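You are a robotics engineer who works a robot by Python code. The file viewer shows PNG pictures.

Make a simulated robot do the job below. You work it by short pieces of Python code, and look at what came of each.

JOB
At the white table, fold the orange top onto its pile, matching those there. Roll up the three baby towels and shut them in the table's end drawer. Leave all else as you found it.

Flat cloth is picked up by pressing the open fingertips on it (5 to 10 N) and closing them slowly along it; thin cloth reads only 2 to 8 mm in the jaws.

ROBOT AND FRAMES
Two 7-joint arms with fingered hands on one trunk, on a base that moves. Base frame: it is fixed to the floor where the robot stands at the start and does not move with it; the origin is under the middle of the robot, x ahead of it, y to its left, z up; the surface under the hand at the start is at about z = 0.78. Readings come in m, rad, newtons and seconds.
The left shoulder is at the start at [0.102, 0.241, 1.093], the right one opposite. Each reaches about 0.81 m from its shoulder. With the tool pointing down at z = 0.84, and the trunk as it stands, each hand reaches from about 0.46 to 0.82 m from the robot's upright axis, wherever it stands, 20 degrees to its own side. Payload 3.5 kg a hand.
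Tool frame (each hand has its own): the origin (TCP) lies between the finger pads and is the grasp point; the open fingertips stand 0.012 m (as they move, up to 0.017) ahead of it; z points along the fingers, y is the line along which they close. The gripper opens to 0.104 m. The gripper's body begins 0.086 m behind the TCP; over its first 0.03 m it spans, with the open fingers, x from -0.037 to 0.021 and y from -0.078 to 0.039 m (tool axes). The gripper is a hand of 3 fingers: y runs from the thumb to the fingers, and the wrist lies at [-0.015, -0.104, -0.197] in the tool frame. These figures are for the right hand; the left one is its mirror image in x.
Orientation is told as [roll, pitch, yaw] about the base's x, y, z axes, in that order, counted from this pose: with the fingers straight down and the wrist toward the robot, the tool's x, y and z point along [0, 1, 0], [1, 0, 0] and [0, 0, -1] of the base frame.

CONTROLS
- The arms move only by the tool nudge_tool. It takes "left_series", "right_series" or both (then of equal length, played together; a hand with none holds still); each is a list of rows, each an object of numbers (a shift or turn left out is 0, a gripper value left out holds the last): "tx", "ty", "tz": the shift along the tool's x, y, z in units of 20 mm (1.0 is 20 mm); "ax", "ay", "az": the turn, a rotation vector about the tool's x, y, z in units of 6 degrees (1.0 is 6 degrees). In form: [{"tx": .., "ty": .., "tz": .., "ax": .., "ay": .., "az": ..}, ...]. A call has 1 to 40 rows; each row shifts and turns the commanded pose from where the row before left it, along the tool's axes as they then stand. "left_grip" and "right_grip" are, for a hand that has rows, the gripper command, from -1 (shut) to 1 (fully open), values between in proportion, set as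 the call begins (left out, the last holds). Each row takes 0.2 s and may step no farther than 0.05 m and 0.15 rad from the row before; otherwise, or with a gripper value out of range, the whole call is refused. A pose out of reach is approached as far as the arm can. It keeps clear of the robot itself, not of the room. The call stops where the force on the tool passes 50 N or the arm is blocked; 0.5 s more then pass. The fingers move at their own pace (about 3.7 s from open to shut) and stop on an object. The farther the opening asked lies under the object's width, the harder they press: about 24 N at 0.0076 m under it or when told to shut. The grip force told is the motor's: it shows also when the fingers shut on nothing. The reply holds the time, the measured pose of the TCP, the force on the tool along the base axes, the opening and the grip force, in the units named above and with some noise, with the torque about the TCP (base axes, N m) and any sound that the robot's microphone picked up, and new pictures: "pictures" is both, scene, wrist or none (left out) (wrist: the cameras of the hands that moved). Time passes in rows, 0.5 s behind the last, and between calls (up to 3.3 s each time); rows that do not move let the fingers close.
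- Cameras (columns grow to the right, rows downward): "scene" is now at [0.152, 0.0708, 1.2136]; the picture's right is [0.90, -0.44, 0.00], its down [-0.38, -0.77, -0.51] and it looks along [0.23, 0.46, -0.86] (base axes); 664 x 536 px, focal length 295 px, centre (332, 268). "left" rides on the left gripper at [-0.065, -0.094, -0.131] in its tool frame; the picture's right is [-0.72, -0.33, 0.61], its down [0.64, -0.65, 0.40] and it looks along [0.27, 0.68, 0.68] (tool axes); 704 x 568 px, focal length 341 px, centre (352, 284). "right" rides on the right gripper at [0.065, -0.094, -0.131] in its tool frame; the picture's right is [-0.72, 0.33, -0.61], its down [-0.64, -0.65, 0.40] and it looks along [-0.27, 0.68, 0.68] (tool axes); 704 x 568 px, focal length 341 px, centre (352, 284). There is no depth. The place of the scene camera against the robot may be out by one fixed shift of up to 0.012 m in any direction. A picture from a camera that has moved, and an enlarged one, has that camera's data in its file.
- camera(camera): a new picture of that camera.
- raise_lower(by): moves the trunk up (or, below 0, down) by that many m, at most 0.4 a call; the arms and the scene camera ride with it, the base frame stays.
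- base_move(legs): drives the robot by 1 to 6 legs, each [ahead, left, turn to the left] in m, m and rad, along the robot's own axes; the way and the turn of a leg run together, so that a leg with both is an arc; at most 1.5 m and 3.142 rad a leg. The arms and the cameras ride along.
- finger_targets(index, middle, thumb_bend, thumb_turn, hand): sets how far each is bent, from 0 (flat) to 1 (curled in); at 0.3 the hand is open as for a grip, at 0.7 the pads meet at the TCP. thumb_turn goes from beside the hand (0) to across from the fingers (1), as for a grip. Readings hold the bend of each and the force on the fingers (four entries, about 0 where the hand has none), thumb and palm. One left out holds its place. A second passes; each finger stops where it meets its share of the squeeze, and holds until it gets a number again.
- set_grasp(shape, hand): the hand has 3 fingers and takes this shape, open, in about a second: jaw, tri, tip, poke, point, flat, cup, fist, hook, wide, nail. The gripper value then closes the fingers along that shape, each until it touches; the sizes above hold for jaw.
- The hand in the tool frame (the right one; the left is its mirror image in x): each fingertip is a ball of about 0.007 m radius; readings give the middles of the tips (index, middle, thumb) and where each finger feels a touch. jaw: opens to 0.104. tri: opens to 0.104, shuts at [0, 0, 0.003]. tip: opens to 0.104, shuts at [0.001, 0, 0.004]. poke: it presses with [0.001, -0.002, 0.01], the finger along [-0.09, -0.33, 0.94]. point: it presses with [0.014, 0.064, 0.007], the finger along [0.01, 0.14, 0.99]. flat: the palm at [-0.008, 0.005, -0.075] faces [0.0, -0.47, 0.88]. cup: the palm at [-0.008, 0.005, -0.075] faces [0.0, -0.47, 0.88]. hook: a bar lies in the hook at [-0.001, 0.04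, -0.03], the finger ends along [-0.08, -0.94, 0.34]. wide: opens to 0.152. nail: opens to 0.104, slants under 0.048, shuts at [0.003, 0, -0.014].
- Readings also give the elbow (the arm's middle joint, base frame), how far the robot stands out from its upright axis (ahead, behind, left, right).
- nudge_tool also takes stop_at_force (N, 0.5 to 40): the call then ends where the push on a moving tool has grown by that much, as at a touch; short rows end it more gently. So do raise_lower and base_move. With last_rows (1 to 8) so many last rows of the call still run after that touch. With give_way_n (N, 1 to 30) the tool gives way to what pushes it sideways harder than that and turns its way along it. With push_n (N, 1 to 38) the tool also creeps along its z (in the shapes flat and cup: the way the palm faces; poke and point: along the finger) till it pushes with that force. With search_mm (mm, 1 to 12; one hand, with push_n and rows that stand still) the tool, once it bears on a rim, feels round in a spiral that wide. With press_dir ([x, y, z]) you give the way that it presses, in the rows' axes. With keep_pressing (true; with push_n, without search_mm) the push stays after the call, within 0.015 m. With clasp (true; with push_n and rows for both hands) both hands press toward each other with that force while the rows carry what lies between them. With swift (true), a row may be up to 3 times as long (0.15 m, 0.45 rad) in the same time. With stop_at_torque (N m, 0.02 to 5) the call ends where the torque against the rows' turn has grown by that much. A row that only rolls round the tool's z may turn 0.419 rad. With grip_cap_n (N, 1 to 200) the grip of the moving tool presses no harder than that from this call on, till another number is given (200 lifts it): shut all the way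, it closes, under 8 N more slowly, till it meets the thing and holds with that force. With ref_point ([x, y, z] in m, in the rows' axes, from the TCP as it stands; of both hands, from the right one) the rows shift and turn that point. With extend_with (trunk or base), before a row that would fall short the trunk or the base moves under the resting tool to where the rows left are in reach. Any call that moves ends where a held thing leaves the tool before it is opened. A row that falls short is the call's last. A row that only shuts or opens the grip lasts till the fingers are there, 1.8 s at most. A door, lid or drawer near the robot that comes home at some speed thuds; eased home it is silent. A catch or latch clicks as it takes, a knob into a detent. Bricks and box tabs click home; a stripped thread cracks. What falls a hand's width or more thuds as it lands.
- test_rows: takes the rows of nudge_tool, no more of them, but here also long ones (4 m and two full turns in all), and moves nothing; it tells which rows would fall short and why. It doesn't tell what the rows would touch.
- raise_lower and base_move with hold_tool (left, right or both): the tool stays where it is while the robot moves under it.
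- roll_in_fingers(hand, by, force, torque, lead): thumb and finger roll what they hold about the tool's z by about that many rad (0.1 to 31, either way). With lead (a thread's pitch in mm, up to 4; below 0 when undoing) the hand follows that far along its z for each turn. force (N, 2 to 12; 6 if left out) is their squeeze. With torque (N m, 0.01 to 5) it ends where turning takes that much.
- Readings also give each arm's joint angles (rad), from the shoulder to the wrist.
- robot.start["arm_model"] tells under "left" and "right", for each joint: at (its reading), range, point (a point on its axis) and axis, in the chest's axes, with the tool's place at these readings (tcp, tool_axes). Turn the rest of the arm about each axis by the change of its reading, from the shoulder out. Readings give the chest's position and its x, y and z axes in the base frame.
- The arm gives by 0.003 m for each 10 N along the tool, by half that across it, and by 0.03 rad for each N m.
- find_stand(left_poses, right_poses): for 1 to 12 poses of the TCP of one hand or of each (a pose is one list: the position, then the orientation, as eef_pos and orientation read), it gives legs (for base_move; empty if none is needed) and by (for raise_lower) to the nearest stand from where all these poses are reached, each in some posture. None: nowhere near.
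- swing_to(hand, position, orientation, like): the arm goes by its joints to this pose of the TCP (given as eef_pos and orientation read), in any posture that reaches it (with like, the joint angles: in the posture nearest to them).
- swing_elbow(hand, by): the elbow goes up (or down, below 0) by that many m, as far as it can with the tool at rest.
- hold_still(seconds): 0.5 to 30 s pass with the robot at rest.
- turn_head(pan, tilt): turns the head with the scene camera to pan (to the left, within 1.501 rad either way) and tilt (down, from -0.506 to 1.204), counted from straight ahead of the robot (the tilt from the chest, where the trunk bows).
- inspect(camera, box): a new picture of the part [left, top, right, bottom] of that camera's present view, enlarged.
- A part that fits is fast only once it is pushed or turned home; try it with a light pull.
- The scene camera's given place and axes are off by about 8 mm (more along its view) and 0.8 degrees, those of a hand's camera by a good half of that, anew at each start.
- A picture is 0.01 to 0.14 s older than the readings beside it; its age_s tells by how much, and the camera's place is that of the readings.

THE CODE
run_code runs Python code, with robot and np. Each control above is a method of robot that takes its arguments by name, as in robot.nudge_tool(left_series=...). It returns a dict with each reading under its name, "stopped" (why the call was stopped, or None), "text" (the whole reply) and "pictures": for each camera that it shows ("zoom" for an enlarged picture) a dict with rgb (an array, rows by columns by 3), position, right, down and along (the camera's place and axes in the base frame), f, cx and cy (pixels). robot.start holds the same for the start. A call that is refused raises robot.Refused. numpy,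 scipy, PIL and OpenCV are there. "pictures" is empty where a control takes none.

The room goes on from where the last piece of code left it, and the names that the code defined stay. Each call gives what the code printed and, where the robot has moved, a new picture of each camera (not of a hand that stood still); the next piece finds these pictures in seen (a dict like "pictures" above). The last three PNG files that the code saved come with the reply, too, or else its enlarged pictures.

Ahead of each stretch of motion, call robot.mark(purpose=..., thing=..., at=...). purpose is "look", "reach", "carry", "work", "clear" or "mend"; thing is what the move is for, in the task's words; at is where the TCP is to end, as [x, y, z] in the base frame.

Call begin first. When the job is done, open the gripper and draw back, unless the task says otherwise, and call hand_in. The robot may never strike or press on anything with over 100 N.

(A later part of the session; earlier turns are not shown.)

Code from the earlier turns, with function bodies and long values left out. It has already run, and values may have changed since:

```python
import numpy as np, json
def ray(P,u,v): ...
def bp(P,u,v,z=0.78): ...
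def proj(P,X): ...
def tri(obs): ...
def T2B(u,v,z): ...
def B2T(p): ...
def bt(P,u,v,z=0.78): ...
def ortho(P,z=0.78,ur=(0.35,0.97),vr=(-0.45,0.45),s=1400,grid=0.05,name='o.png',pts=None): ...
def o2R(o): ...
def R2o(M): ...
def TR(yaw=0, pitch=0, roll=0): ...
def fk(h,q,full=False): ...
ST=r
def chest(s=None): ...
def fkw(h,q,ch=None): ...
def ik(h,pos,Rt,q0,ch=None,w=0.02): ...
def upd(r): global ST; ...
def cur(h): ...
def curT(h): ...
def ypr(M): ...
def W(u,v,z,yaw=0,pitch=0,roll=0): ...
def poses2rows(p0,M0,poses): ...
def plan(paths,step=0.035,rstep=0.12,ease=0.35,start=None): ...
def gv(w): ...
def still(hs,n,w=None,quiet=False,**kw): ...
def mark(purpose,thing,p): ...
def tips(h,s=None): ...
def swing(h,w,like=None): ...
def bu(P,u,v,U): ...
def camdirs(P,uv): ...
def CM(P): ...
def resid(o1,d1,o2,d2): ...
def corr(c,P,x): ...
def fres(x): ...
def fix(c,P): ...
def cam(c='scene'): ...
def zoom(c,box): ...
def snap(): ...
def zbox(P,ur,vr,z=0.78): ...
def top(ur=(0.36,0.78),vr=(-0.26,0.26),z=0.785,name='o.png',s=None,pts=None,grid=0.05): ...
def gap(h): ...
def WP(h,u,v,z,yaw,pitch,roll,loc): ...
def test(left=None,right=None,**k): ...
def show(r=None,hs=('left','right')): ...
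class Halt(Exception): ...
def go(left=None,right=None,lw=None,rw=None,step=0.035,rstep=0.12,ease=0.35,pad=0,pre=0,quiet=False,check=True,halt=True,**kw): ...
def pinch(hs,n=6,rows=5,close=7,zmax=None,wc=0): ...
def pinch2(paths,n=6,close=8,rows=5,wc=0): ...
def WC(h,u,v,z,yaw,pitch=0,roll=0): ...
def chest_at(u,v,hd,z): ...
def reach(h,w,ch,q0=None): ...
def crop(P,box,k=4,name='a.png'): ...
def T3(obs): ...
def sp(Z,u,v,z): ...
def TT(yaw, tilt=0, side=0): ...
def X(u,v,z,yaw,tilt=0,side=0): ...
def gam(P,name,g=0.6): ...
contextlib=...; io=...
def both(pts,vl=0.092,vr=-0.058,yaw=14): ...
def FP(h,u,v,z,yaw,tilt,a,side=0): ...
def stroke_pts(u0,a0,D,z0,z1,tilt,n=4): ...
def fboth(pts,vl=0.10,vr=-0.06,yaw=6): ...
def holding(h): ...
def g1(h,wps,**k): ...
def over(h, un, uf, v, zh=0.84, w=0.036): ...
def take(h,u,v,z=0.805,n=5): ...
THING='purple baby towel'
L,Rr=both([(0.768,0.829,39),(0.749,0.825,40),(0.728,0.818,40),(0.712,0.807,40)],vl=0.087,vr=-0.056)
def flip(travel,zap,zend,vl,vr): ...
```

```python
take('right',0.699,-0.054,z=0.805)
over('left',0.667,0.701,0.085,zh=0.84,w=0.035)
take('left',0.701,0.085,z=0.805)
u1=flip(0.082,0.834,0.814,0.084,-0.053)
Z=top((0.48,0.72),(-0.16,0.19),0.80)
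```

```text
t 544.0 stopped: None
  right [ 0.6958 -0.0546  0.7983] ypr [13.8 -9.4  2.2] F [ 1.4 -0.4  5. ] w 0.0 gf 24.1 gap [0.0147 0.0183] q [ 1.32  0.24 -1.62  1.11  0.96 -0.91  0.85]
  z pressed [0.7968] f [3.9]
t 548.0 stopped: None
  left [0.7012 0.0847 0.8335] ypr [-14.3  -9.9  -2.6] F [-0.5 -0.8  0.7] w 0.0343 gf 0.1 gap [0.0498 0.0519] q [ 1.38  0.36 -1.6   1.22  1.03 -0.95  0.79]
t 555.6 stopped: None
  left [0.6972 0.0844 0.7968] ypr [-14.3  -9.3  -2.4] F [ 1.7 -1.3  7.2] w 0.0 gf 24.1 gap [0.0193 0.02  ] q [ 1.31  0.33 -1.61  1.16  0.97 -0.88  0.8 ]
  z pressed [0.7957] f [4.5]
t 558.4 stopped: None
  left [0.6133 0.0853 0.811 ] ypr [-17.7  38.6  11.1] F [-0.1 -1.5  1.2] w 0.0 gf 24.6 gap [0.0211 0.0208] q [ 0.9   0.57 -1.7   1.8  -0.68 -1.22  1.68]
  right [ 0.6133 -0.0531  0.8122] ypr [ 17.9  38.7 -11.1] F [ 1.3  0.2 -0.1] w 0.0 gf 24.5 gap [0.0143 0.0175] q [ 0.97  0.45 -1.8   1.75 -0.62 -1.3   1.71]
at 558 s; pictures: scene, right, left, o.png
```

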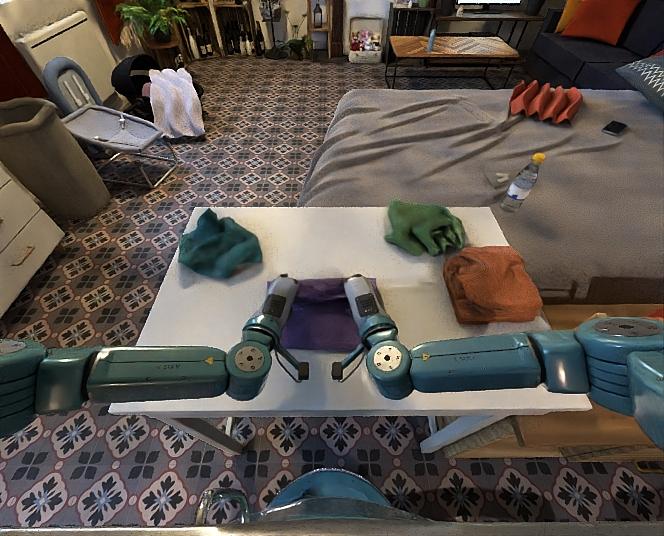

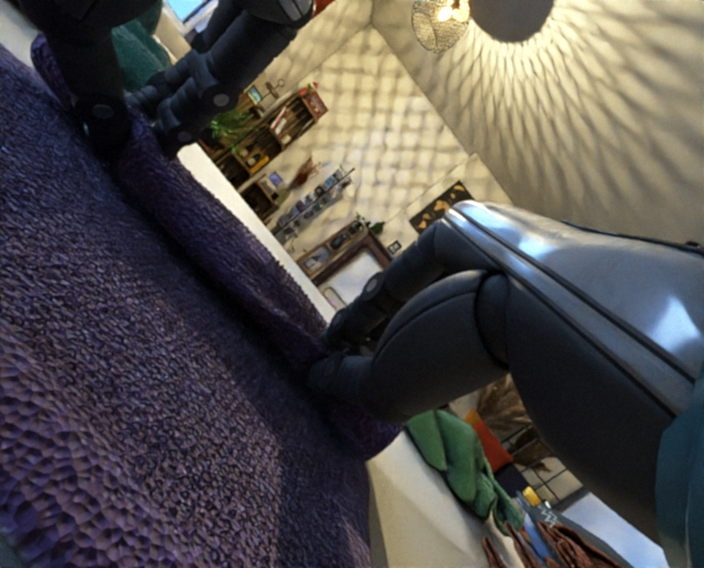

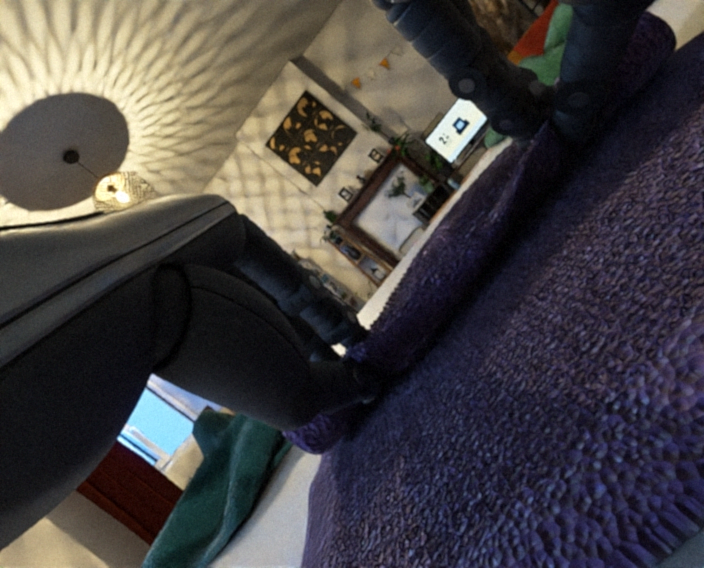

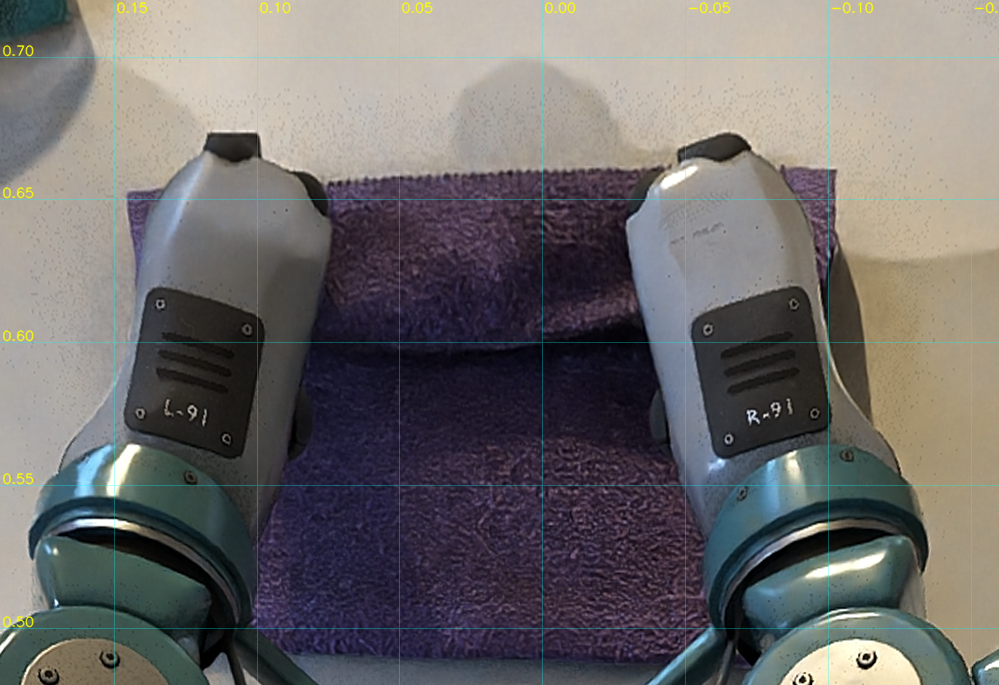

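```python
over('right',0.613,0.655,-0.053,zh=0.845,w=0.036)
Z=top((0.48,0.72),(-0.16,0.19),0.80)
```

```text
t 562.5 stopped: None
  right [ 0.6556 -0.0532  0.8394] ypr [14.4 -9.7  2.3] F [-0.2 -0.  -0.3] w 0.0354 gf 0.0 gap [0.0517 0.053 ] q [ 1.32  0.37 -1.52  1.44  0.86 -1.11  0.96]
at 562 s; pictures: scene, right, o.png
```

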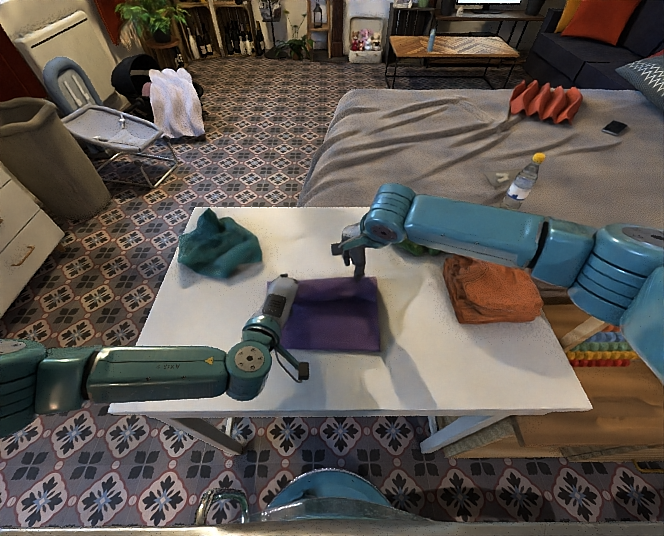

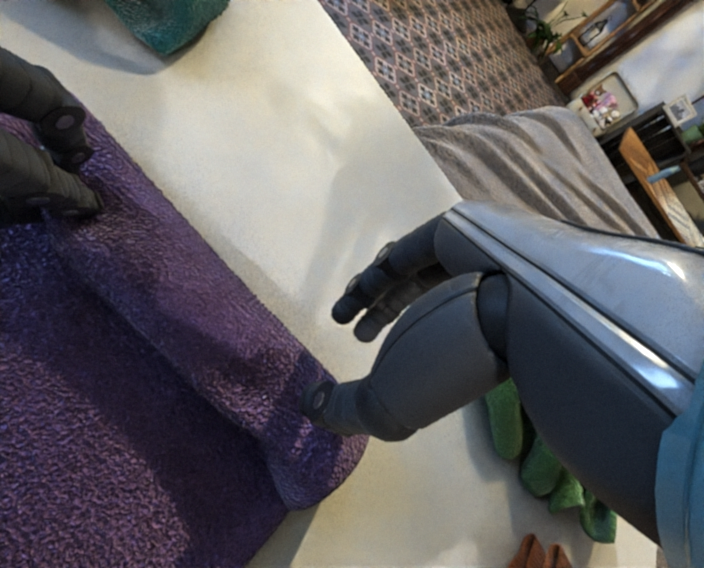

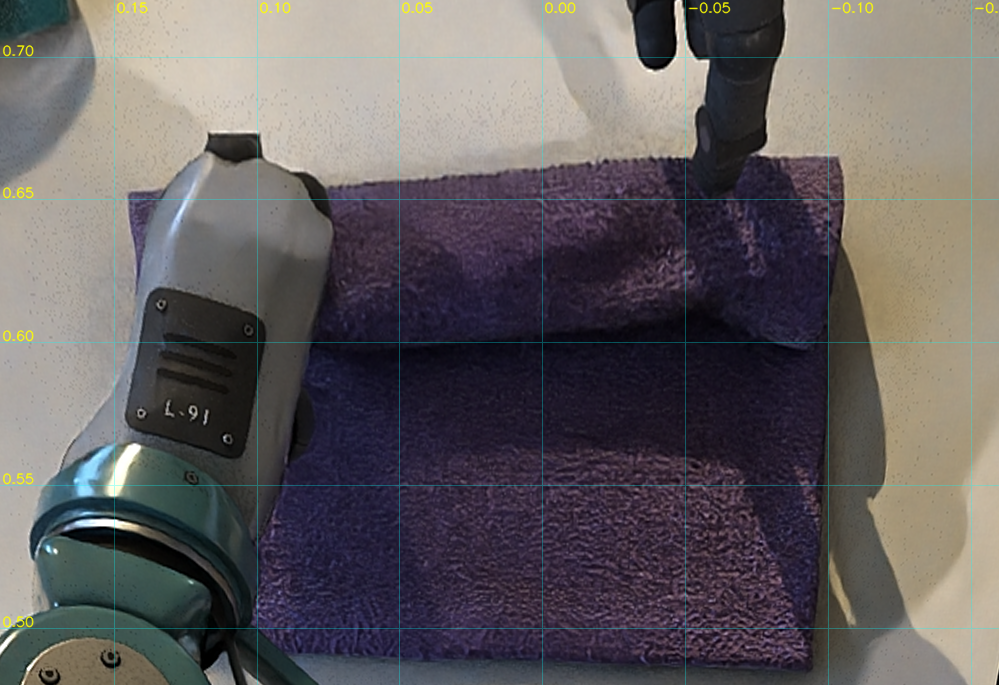

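```python
take('right',0.656,-0.05,z=0.808)
over('left',0.613,0.648,0.087,zh=0.846,w=0.036)
take('left',0.648,0.087,z=0.808)
u1=flip(0.088,0.839,0.816,0.086,-0.049)
Z=top((0.44,0.68),(-0.16,0.19),0.80)
```

```text
t 570.0 stopped: None
  right [ 0.6518 -0.0497  0.7998] ypr [14.  -9.7  2.2] F [1.9 0.1 5.5] w 0.0 gf 23.8 gap [0.0181 0.0202] q [ 1.26  0.33 -1.57  1.36  0.81 -1.03  0.98]
  z pressed [0.7988] f [4.]
t 574.2 stopped: None
  left [0.6484 0.086  0.8396] ypr [-14.  -10.   -2.1] F [-0.5 -0.3  0.7] w 0.0357 gf 0.1 gap [0.0514 0.0517] q [ 1.31  0.48 -1.52  1.53  0.87 -1.11  0.95]
t 581.3 stopped: None
  left [0.6438 0.0865 0.7991] ypr [-14.   -9.7  -2.6] F [ 1.9 -2.3  6.1] w 0.0 gf 24.0 gap [0.0191 0.0198] q [ 1.23  0.46 -1.53  1.48  0.8  -1.03  0.96]
  z pressed [0.7994] f [3.4]
t 584.5 stopped: None
  left [0.5586 0.0872 0.8135] ypr [-18.2  38.8  11.4] F [-0.1 -2.2  1.6] w 0.0 gf 23.8 gap [0.0165 0.0187] q [ 0.78  0.62 -1.7   1.95 -0.78 -1.32  1.62]
  right [ 0.5587 -0.0488  0.8141] ypr [ 17.6  38.5 -11. ] F [1.6 0.5 1.5] w 0.0 gf 24.2 gap [0.0174 0.0206] q [ 0.88  0.47 -1.81  1.89 -0.7  -1.44  1.65]
at 586 s; pictures: scene, right, left, o.png
```

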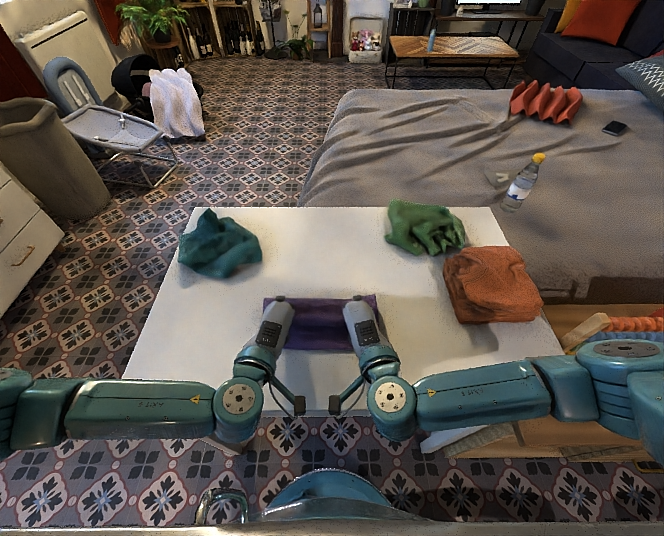

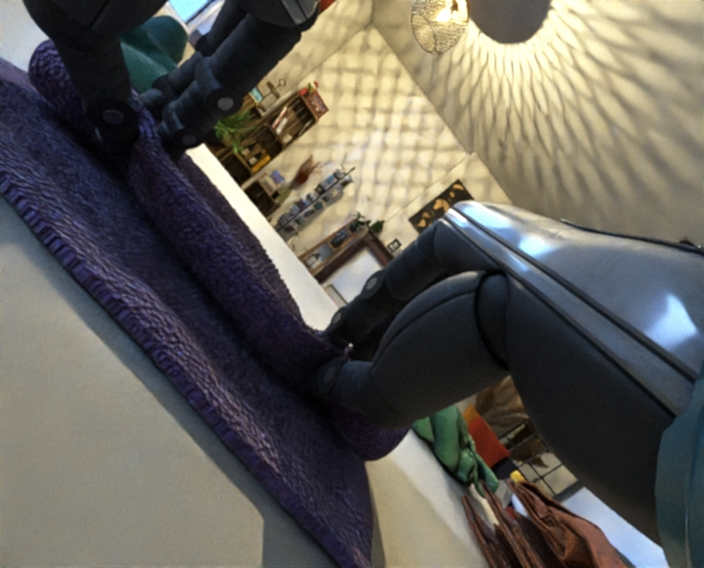

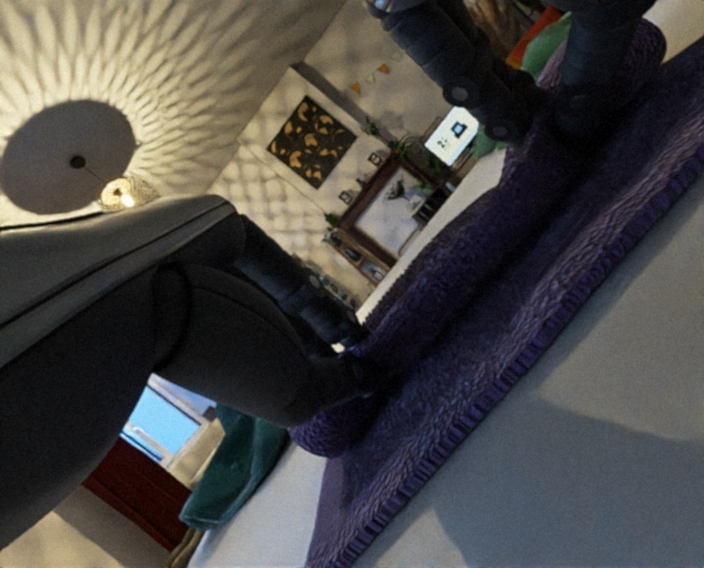

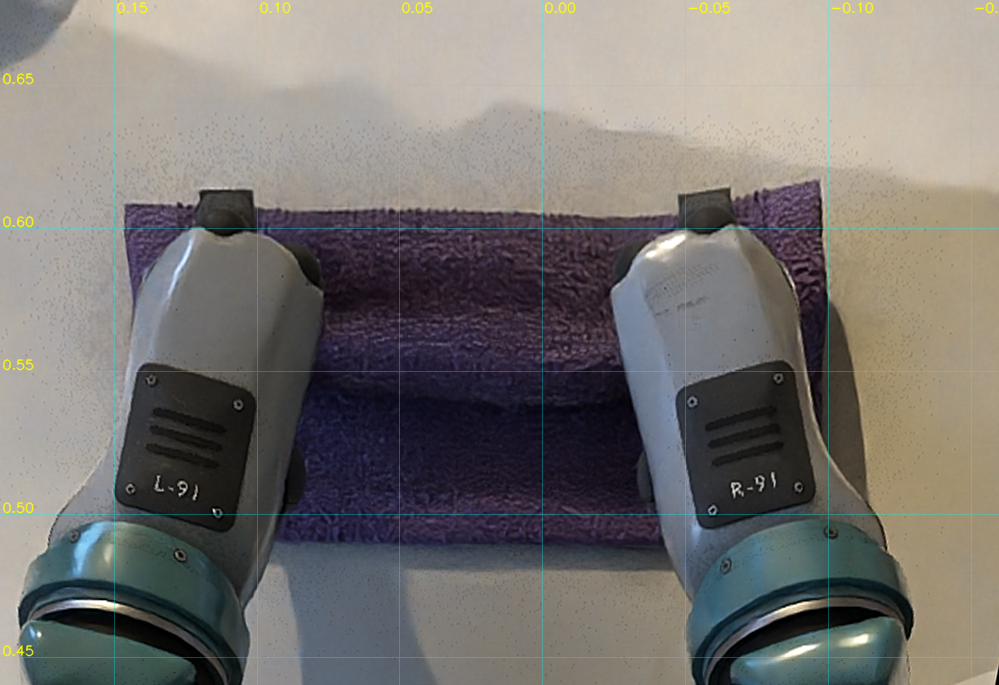

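```python
over('right',0.559,0.60,-0.049,zh=0.85,w=0.038)
ortho(zoom('scene',zbox(cam('scene'),(0.44,0.68),(-0.16,0.19),0.80)),z=0.80,ur=(0.44,0.68),vr=(-0.16,0.19),s=2800,name='a.png')
take('right',0.60,-0.049,z=0.809)
over('left',0.559,0.598,0.088,zh=0.85,w=0.038)
take('left',0.598,0.088,z=0.809)
u1=flip(0.092,0.842,0.817,0.087,-0.048)
Z=top((0.42,0.64),(-0.16,0.19),0.80)
```

```text
t 590.7 stopped: None
  right [ 0.6001 -0.0489  0.8446] ypr [14.2 -9.8  2.5] F [ 0.   0.3 -0.1] w 0.0374 gf 0.1 gap [0.0534 0.0542] q [ 1.22  0.44 -1.45  1.7   0.74 -1.26  1.08]
t 597.5 stopped: None
  right [ 0.5963 -0.049   0.8015] ypr [14.2 -9.7  2.4] F [ 1.4 -0.3  5.3] w 0.0 gf 24.0 gap [0.0196 0.0214] q [ 1.14  0.42 -1.48  1.63  0.66 -1.18  1.09]
  z pressed [0.8006] f [3.8]
t 601.5 stopped: None
  left [0.5975 0.0882 0.8446] ypr [-14.3  -9.9  -2.4] F [-0.7 -0.2  0.8] w 0.0394 gf 0.0 gap [0.0521 0.0527] q [ 1.18  0.56 -1.4   1.78  0.75 -1.25  1.02]
t 609.5 stopped: None
  left [0.595  0.088  0.8002] ypr [-14.3  -9.5  -2.2] F [1.5 0.3 7.7] w 0.0 gf 23.7 gap [0.0202 0.0227] q [ 1.1   0.54 -1.43  1.7   0.66 -1.16  1.03]
  z pressed [0.8007] f [3.1]
t 612.4 stopped: None
  left [0.5021 0.0872 0.8145] ypr [-17.7  38.7  11.3] F [-0.1 -0.9  2.1] w 0.0 gf 24.1 gap [0.0207 0.0225] q [ 0.64  0.64 -1.7   2.06 -0.91 -1.41  1.56]
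  right [ 0.5032 -0.0487  0.814 ] ypr [ 18.2  38.9 -11.6] F [ 1.3 -0.2  0.4] w 0.0 gf 24.8 gap [0.0183 0.021 ] q [ 0.78  0.48 -1.84  1.99 -0.82 -1.55  1.59]
at 612 s; pictures: scene, right, left, a.png, o.png
```

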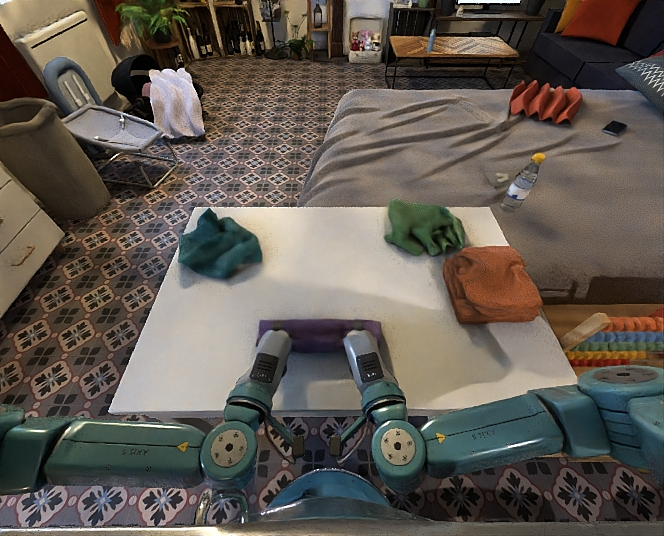

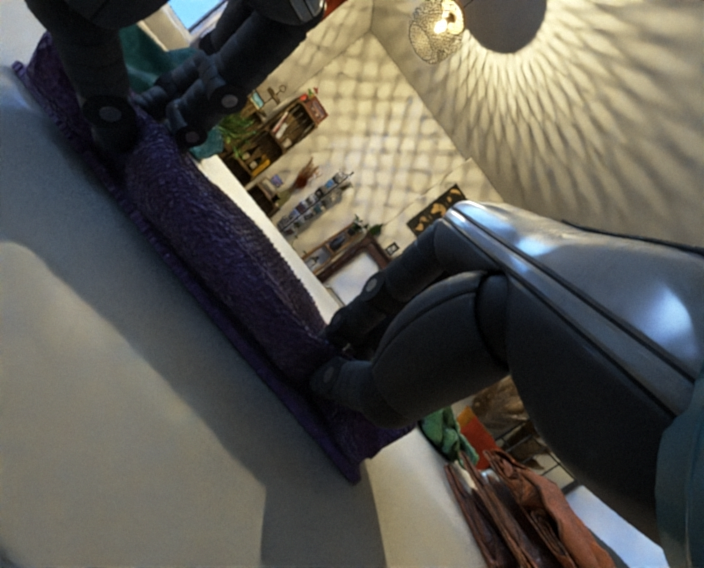

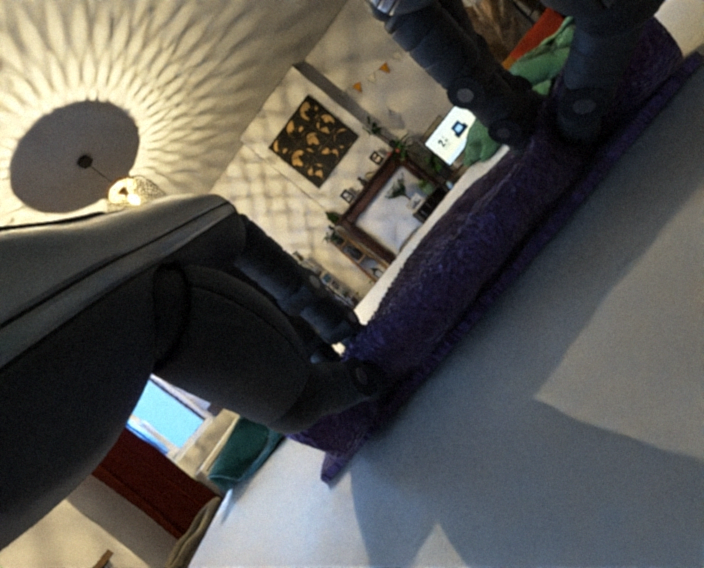

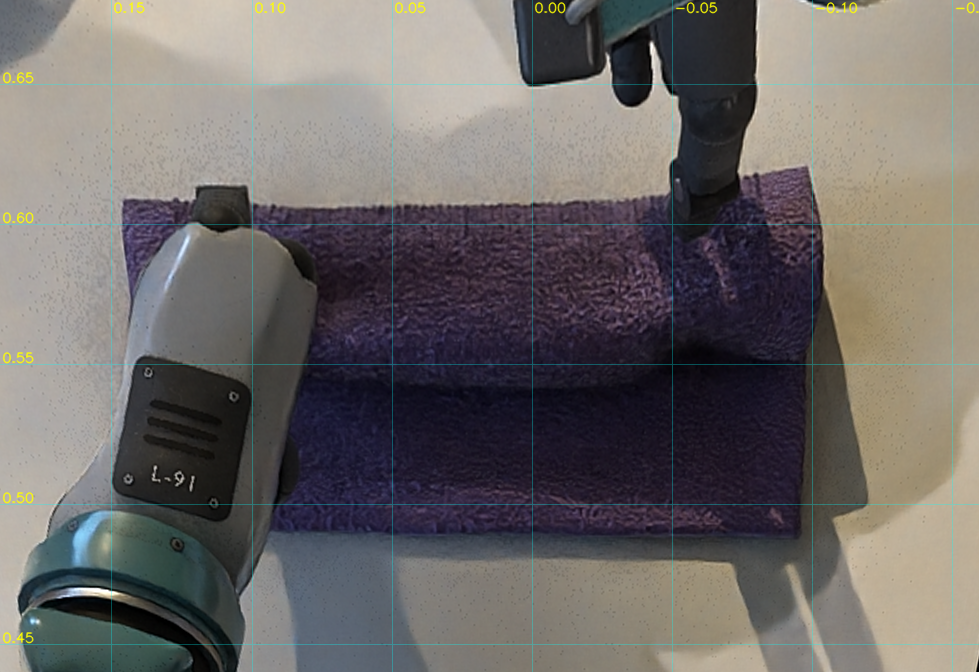

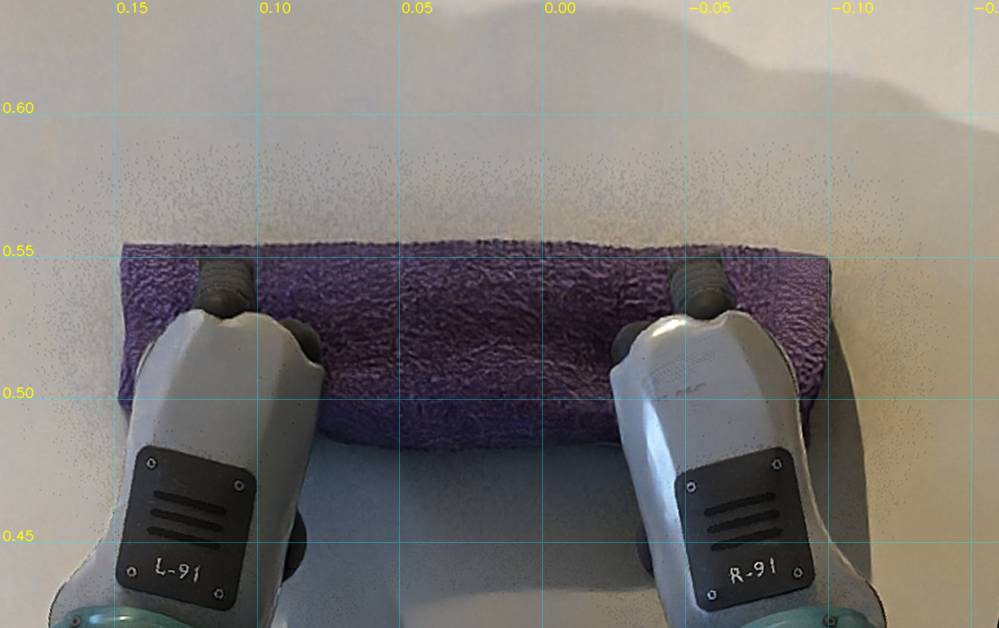

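```python
mark('clear',THING,(0.50,0.16,0.90))
still(['left','right'],4,w=0.038,quiet=True)
go([X(0.492,0.088,0.835,-14,35),X(0.495,0.12,0.875,-18,20),X(0.52,0.22,0.91,-30,5)],[X(0.492,-0.049,0.835,14,35),X(0.485,-0.08,0.875,16,20),X(0.49,-0.20,0.91,20,5)],step=0.03,halt=False)
Z=top((0.42,0.66),(-0.16,0.19),0.80)
```

```text
Traceback (most recent call last):
  File "code150", line 4, in <module>
    go([X(0.492,0.088,0.835,-14,35),X(0.495,0.12,0.875,-18,20),X(0.52,0.22,0.91,-30,5)],[X(0.492,-0.049,0.835,14,35),X(0.485,-0.08,0.875,16,20),X(0.49,-0.20,0.91,20,5)],step=0.03,halt=False)
    ~~^^^^^^^^^^^^^^^^^^^^^^^^^^^^^^^^^^^^^^^^^^^^^^^^^^^^^^^^^^^^^^^^^^^^^^^^^^^^^^^^^^^^^^^^^^^^^^^^^^^^^^^^^^^^^^^^^^^^^^^^^^^^^^^^^^^^^^^^^^^^^^^^^^^^^^^^^^^^^^^^^^^^^^^^^^^^^^^^^^^^^^^^
  File "code34", line 26, in go
    if 'every row is in reach' not in t: raise Halt('NOT MOVED (%d rows): '%n+' '.join(l for l in t.split('\n') if 'fingertips at' not in l))
                                         ^^^^^^^^^^^^^^^^^^^^^^^^^^^^^^^^^^^^^^^^^^^^^^^^^^^^^^^^^^^^^^^^^^^^^^^^^^^^^^^^^^^^^^^^^^^^^^^^^^^^
Halt: NOT MOVED (8 rows): right hand would fall short: row 6, 7 (row 6: joint 4 at its end (1 is at the shoulder); short by 0.019 m and 0.035 rad; another posture of the arm reaches the last pose; with extend_with the robot looks for a place from which the rows are in reach)
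at 614 s; pictures: scene, right, left
```

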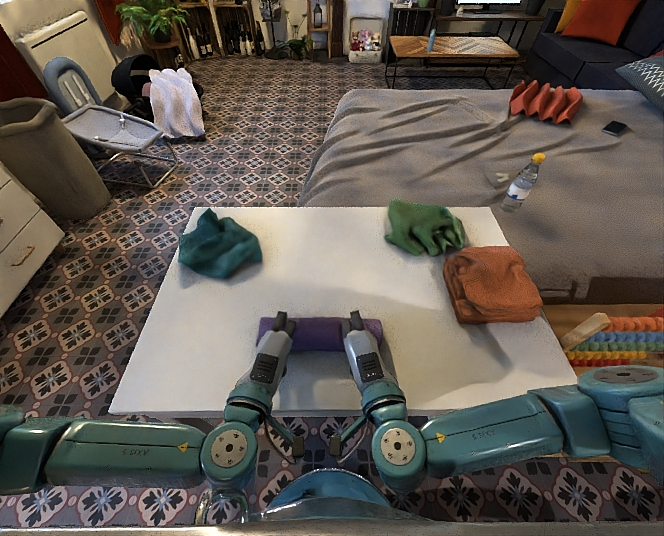

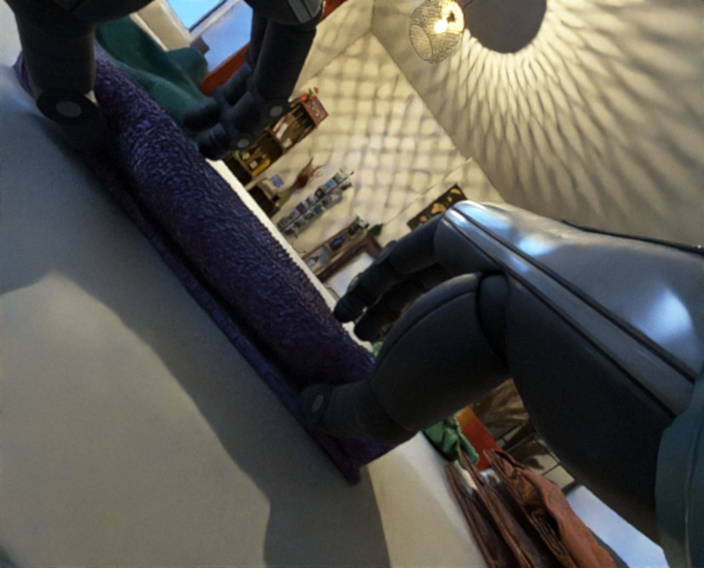

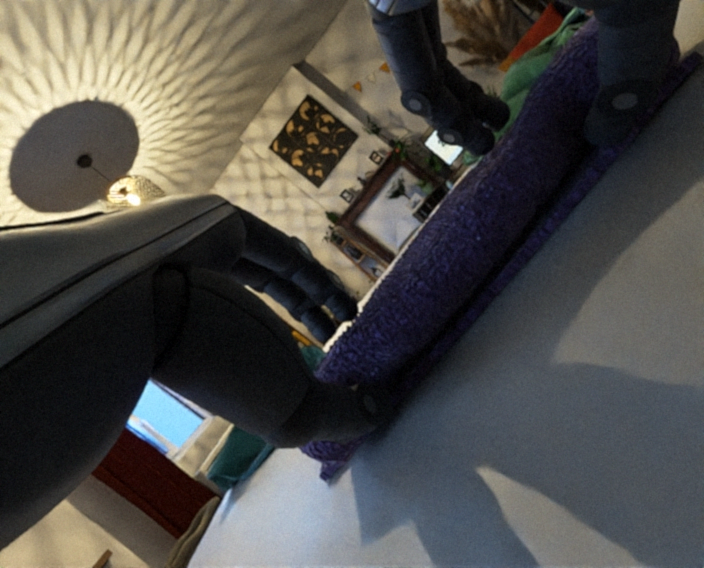

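```python
mark('clear',THING,(0.53,0.27,0.91))
go([X(0.494,0.088,0.838,-14,33),X(0.51,0.13,0.88,-20,14),X(0.53,0.27,0.91,-35,0)],[X(0.494,-0.049,0.838,14,33),X(0.51,-0.09,0.885,18,12),X(0.53,-0.25,0.92,28,-3)],step=0.03,halt=False)
Z=top((0.42,0.66),(-0.16,0.19),0.80)
```

```text
t 616.8 stopped: None
  left [0.5299 0.2699 0.9101] ypr [-34.8  -0.    0.1] F [-1.5 -1.1  1.3] w 0.0384 gf 0.1 gap [0.0537 0.0543] q [ 1.22  1.36 -1.42  2.2   1.09 -0.76  0.36]
  right [ 0.5303 -0.25    0.9205] ypr [28.  -2.5  1.5] F [ 0.6  0.7 -1.1] w 0.0391 gf 0.0 gap [0.0525 0.0534] q [ 1.27  1.28 -1.41  2.24  1.01 -0.92  0.6 ]
at 617 s; pictures: scene, right, left, o.png
```

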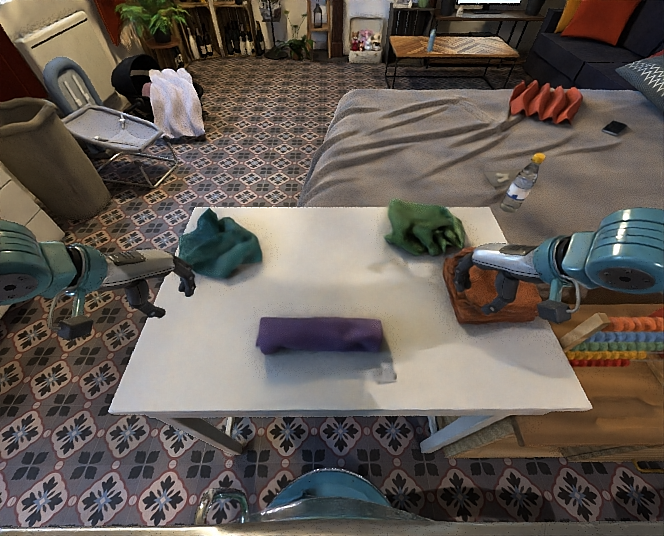

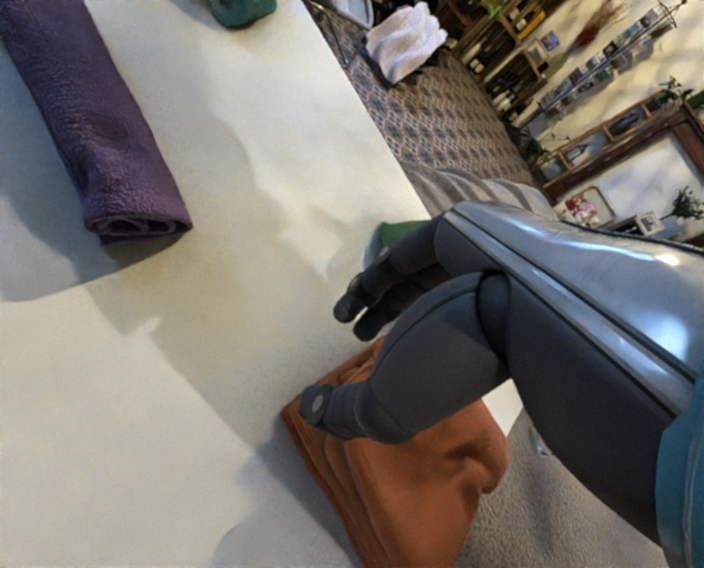

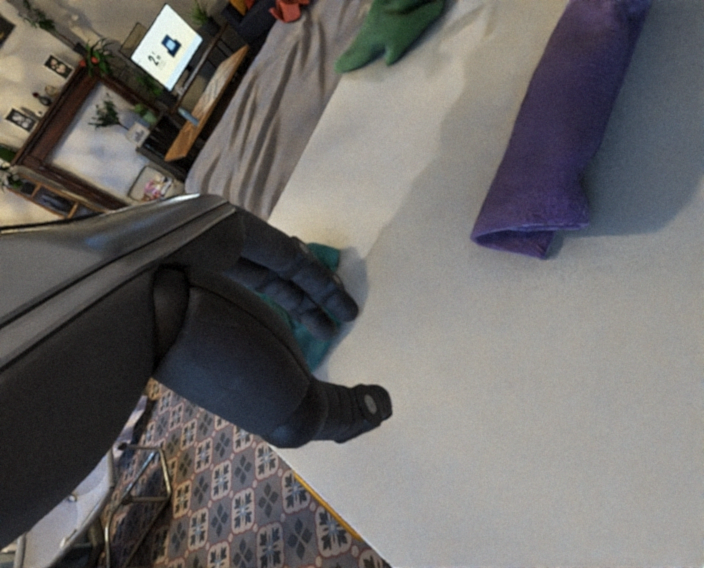

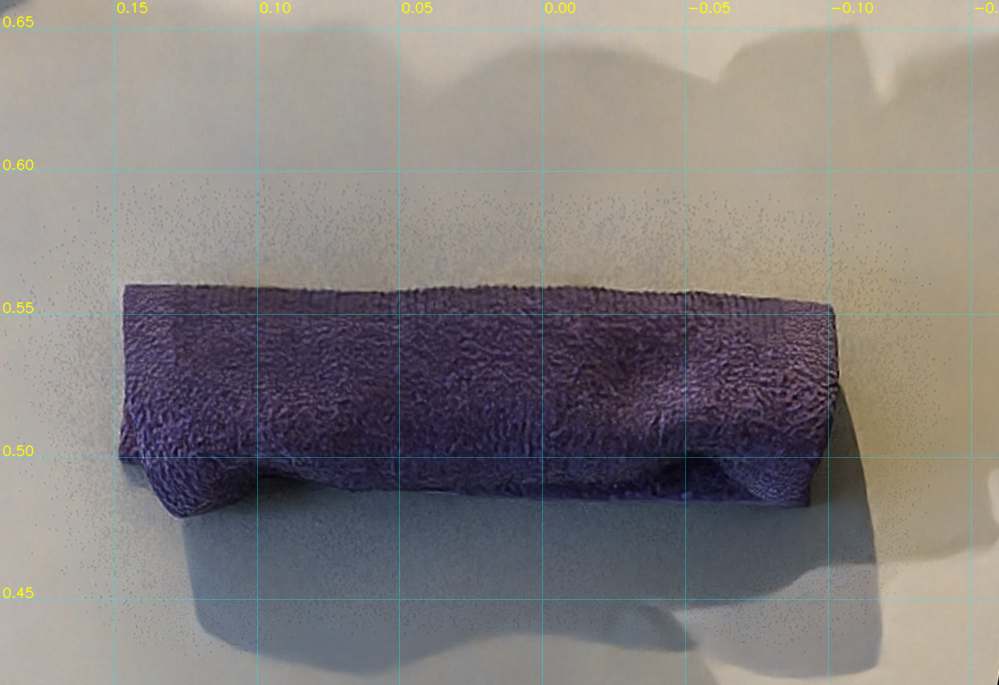

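```python
gam(zoom('right',(70,170,200,275)),'a.png',0.5);gam(zoom('left',(465,180,595,285)),'b.png',0.5)
```

```text
at 617 s; pictures: a.png, b.png
```

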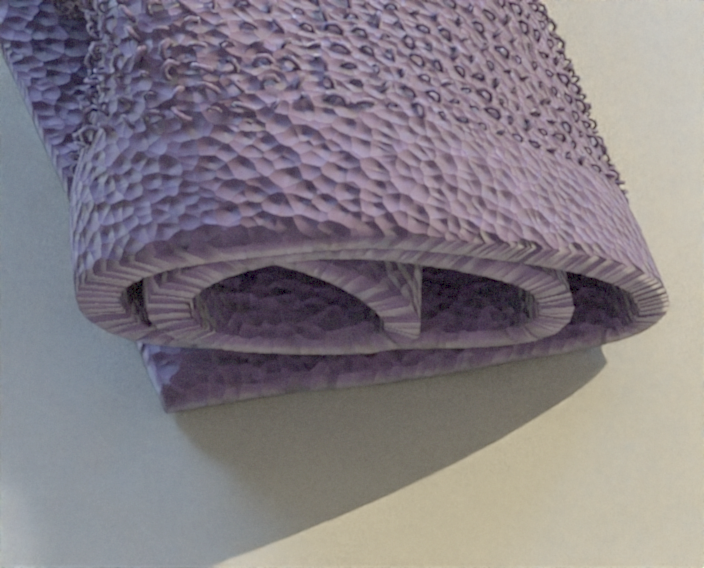

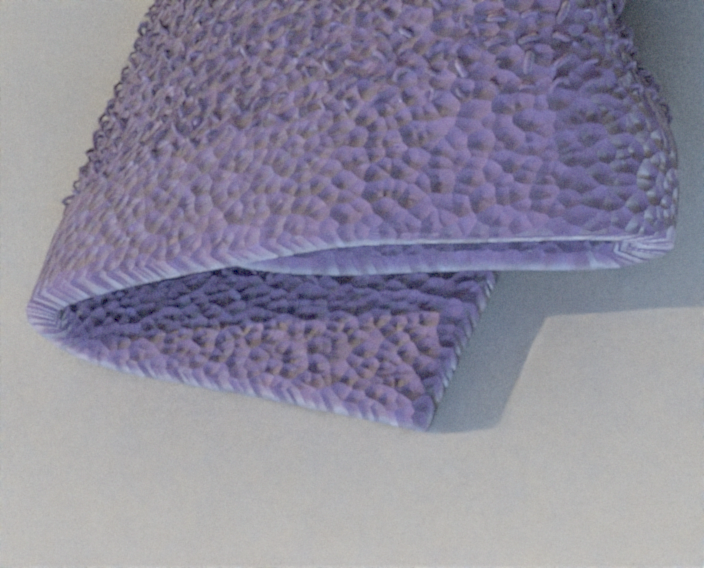

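```python
PS=cam('scene');print([bt(PS,*p,0.0).round(2) for p in [(62,235),(0,320),(100,215)]])
mark('reach','end drawer',(0.53,0.47,0.91))
r=upd(robot.base_move(legs=[[0,0.20,0]]));show()
print(r['text'].split('robot x')[1][:60])
```

```text
[array([1.6 , 1.69, 0.  ]), array([1.  , 1.67, 0.  ]), array([1.79, 1.55, 0.  ])]
t 618.7 stopped: None
  left [0.5302 0.472  0.9099] ypr [-34.7  -0.1   0.1] F [-1.8 -0.5  1.1] w 0.0384 gf 0.0 gap [0.0537 0.0543] q [ 1.22  1.36 -1.42  2.2   1.09 -0.76  0.36]
  right [ 0.5307 -0.0473  0.9202] ypr [28.  -2.6  1.4] F [ 0.7  0.2 -0.8] w 0.0391 gf 0.1 gap [0.0525 0.0534] q [ 1.27  1.28 -1.41  2.24  1.01 -0.92  0.61]
, y, heading: [0.0097, 0.2282, 0.425]
stands out: [0.49, 0.2
at 619 s; pictures: scene, right, left
```

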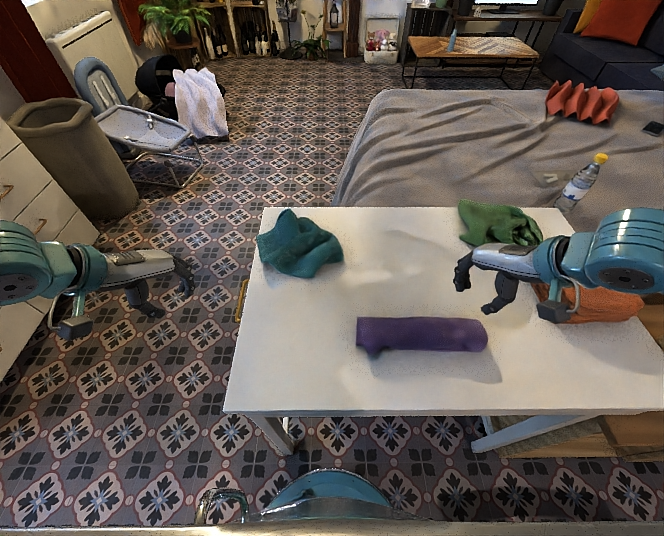

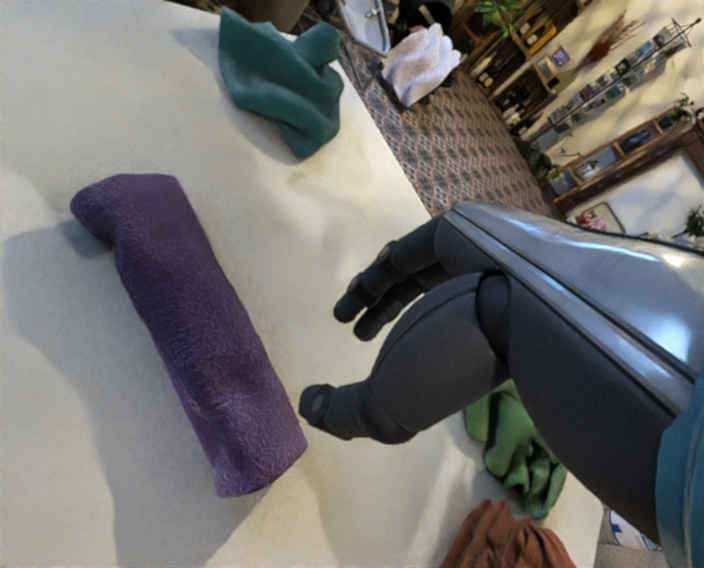

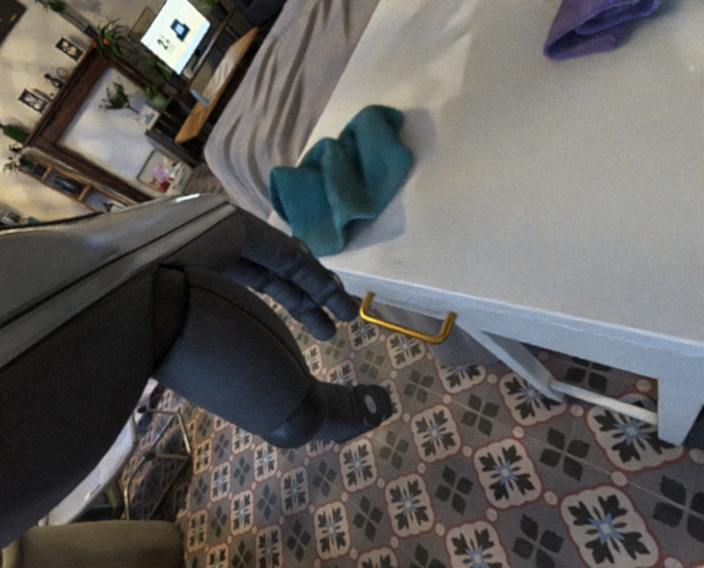

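```python
ZL=zoom('left',(340,240,500,369));gam(ZL,'a.png',0.7)
ZS=zoom('scene',(205,262,285,327));gam(ZS,'b.png',0.7)
ZL2=zoom('left',(330,180,704,482));gam(ZL2,'c.png',0.7)
print(ZL['rgb'].shape,ZS['rgb'].shape)
```

```text
(568, 704, 3) (536, 664, 3)
at 619 s; pictures: a.png, b.png, c.png
```

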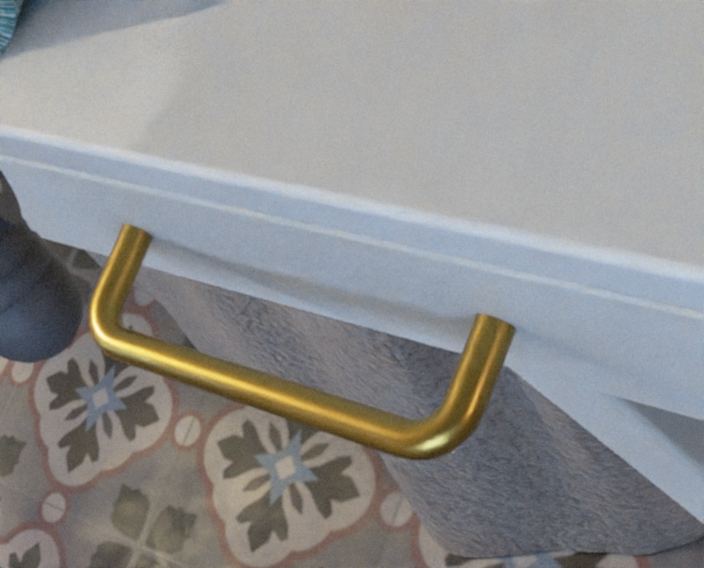

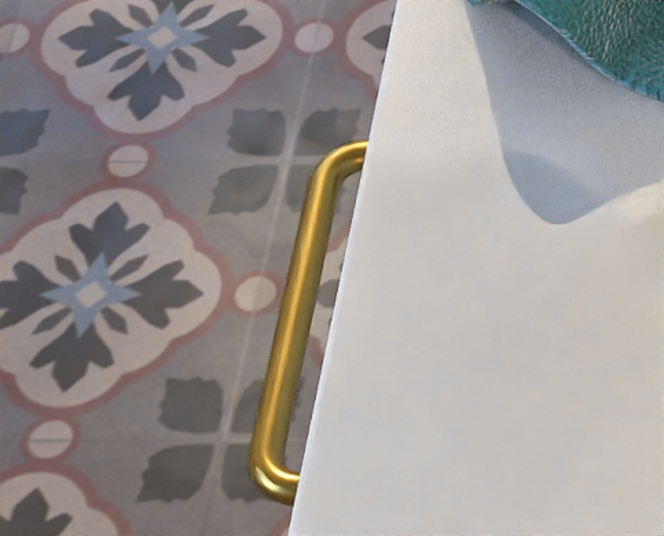

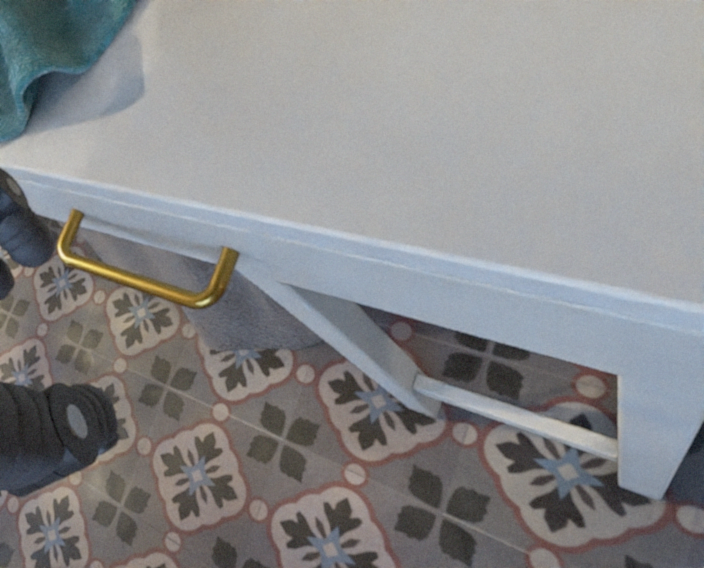

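```python
Hf=T3([(ZL,98,333),(ZS,324,155)]);Hn=T3([(ZL,437,447),(ZS,262,485)])
def onV(P,u,v,V0):
    o,d=ray(P,u,v);o=B2T(o);d=B2T(d);return (o+d*(V0-o[1])/d[1]).round(4)
zb=(Hf[2]+Hn[2])/2
print('posts',bt(ZL,137,232,zb).round(4),bt(ZL,497,322,zb).round(4))
print('top edge',bt(ZL,0,128,0.781).round(4),bt(ZL,700,268,0.781).round(4),bt(ZS,397,0,0.781).round(4),bt(ZS,290,535,0.781).round(4))
Vf=bt(ZL,497,322,zb)[1]
print('front top/bottom',onV(ZL,350,233,Vf),onV(ZL,350,322,Vf),onV(ZL2,618,372,Vf))
print('bar dia',np.linalg.norm(bt(ZS,283,300,zb)-bt(ZS,314,306,zb)))
```

```text
[0.7127 0.4282 0.7196] [array([-1.4, -0.2]), array([0.3, 1. ])]
[0.6008 0.4279 0.7137] [array([4.5, 1.6]), array([-0.1, -4.1])]
posts [0.7166 0.3956 0.7167] [0.5975 0.3952 0.7167]
top edge [0.7178 0.3926 0.781 ] [0.5286 0.3921 0.781 ] [0.7259 0.395  0.781 ] [0.5488 0.3943 0.781 ]
front top/bottom [0.6124 0.3952 0.7645] [0.6663 0.3952 0.6718] [0.434  0.3952 0.6757]
bar dia 0.01003398472205581
at 619 s; pictures: none, as the robot has not moved
```

```python
def qtest(L,Rr=None):
    with contextlib.redirect_stdout(io.StringIO()) as f: ok=test(L,Rr)
    return ok,f.getvalue().strip()[:150]
ch=(np.array(ST['chest position']),np.array(ST['chest axes']).T)
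for yaw,tl,sd in [(-90,30,-30),(-90,45,-30),(-90,45,-40),(-90,55,-35),(-70,35,-35),(-60,25,-35),(90,25,-40),(90,40,-40),(70,25,-45)]:
    out=[]
    for pull in (0,0.15,0.22,0.28):
        L=[X(0.60,0.52,0.84,(yaw-35)/2,tl/2,sd/2),X(0.63,0.46,0.76,yaw,tl,sd),X(0.645,0.428,0.717,yaw,tl,sd)]+([X(0.645,0.428+pull,0.717,yaw,tl,sd)] if pull else [])
        ok,t=qtest(L);out.append(ok)
        if not ok: break
    print(yaw,tl,sd,out,t if not ok else '')
print(np.array([d['range'] for d in robot.start['arm_model']['left']['joints']]) if 'joints' in robot.start['arm_model']['left'] else robot.start['arm_model']['left'].keys())
```

```text
-90 30 -30 [True, False] 17 rows: left hand would fall short: row 15, 16, 17 (row 15: the arm is stretched; short by 0.034 m and 0.0 rad; the last pose is in reach with the tr
-90 45 -30 [True, False] 18 rows: left hand would fall short: row 17, 18 (row 17: the arm is stretched; short by 0.034 m and 0.0 rad; the last pose is in reach with the trunk 
-90 45 -40 [True, False] 18 rows: left hand would fall short: row 14, 15, 16, 17, 18 (row 14: the arm is stretched; short by 0.009 m and 0.0 rad; the last pose is in reach wit
-90 55 -35 [True, False] 19 rows: left hand would fall short: row 17, 18, 19 (row 17: joint 7 at its end (1 is at the shoulder); short by 0.021 m and 0.0 rad; the last pose is
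-70 35 -35 [True, False] 16 rows: left hand would fall short: row 14, 15, 16 (row 14: the arm is stretched; short by 0.026 m and 0.0 rad; the last pose is in reach with the tr
-60 25 -35 [True, False] 14 rows: left hand would fall short: row 12, 13, 14 (row 12: the arm is stretched; short by 0.017 m and 0.0 rad; the last pose is in reach with the tr
90 25 -40 [True, True, True, True] 
90 40 -40 [True, True, True, True] 
70 25 -45 [True, True, True, True] 
dict_keys(['at', 'range', 'point', 'axis', 'slides', 'tcp', 'tool_axes'])
at 619 s; pictures: scene
```

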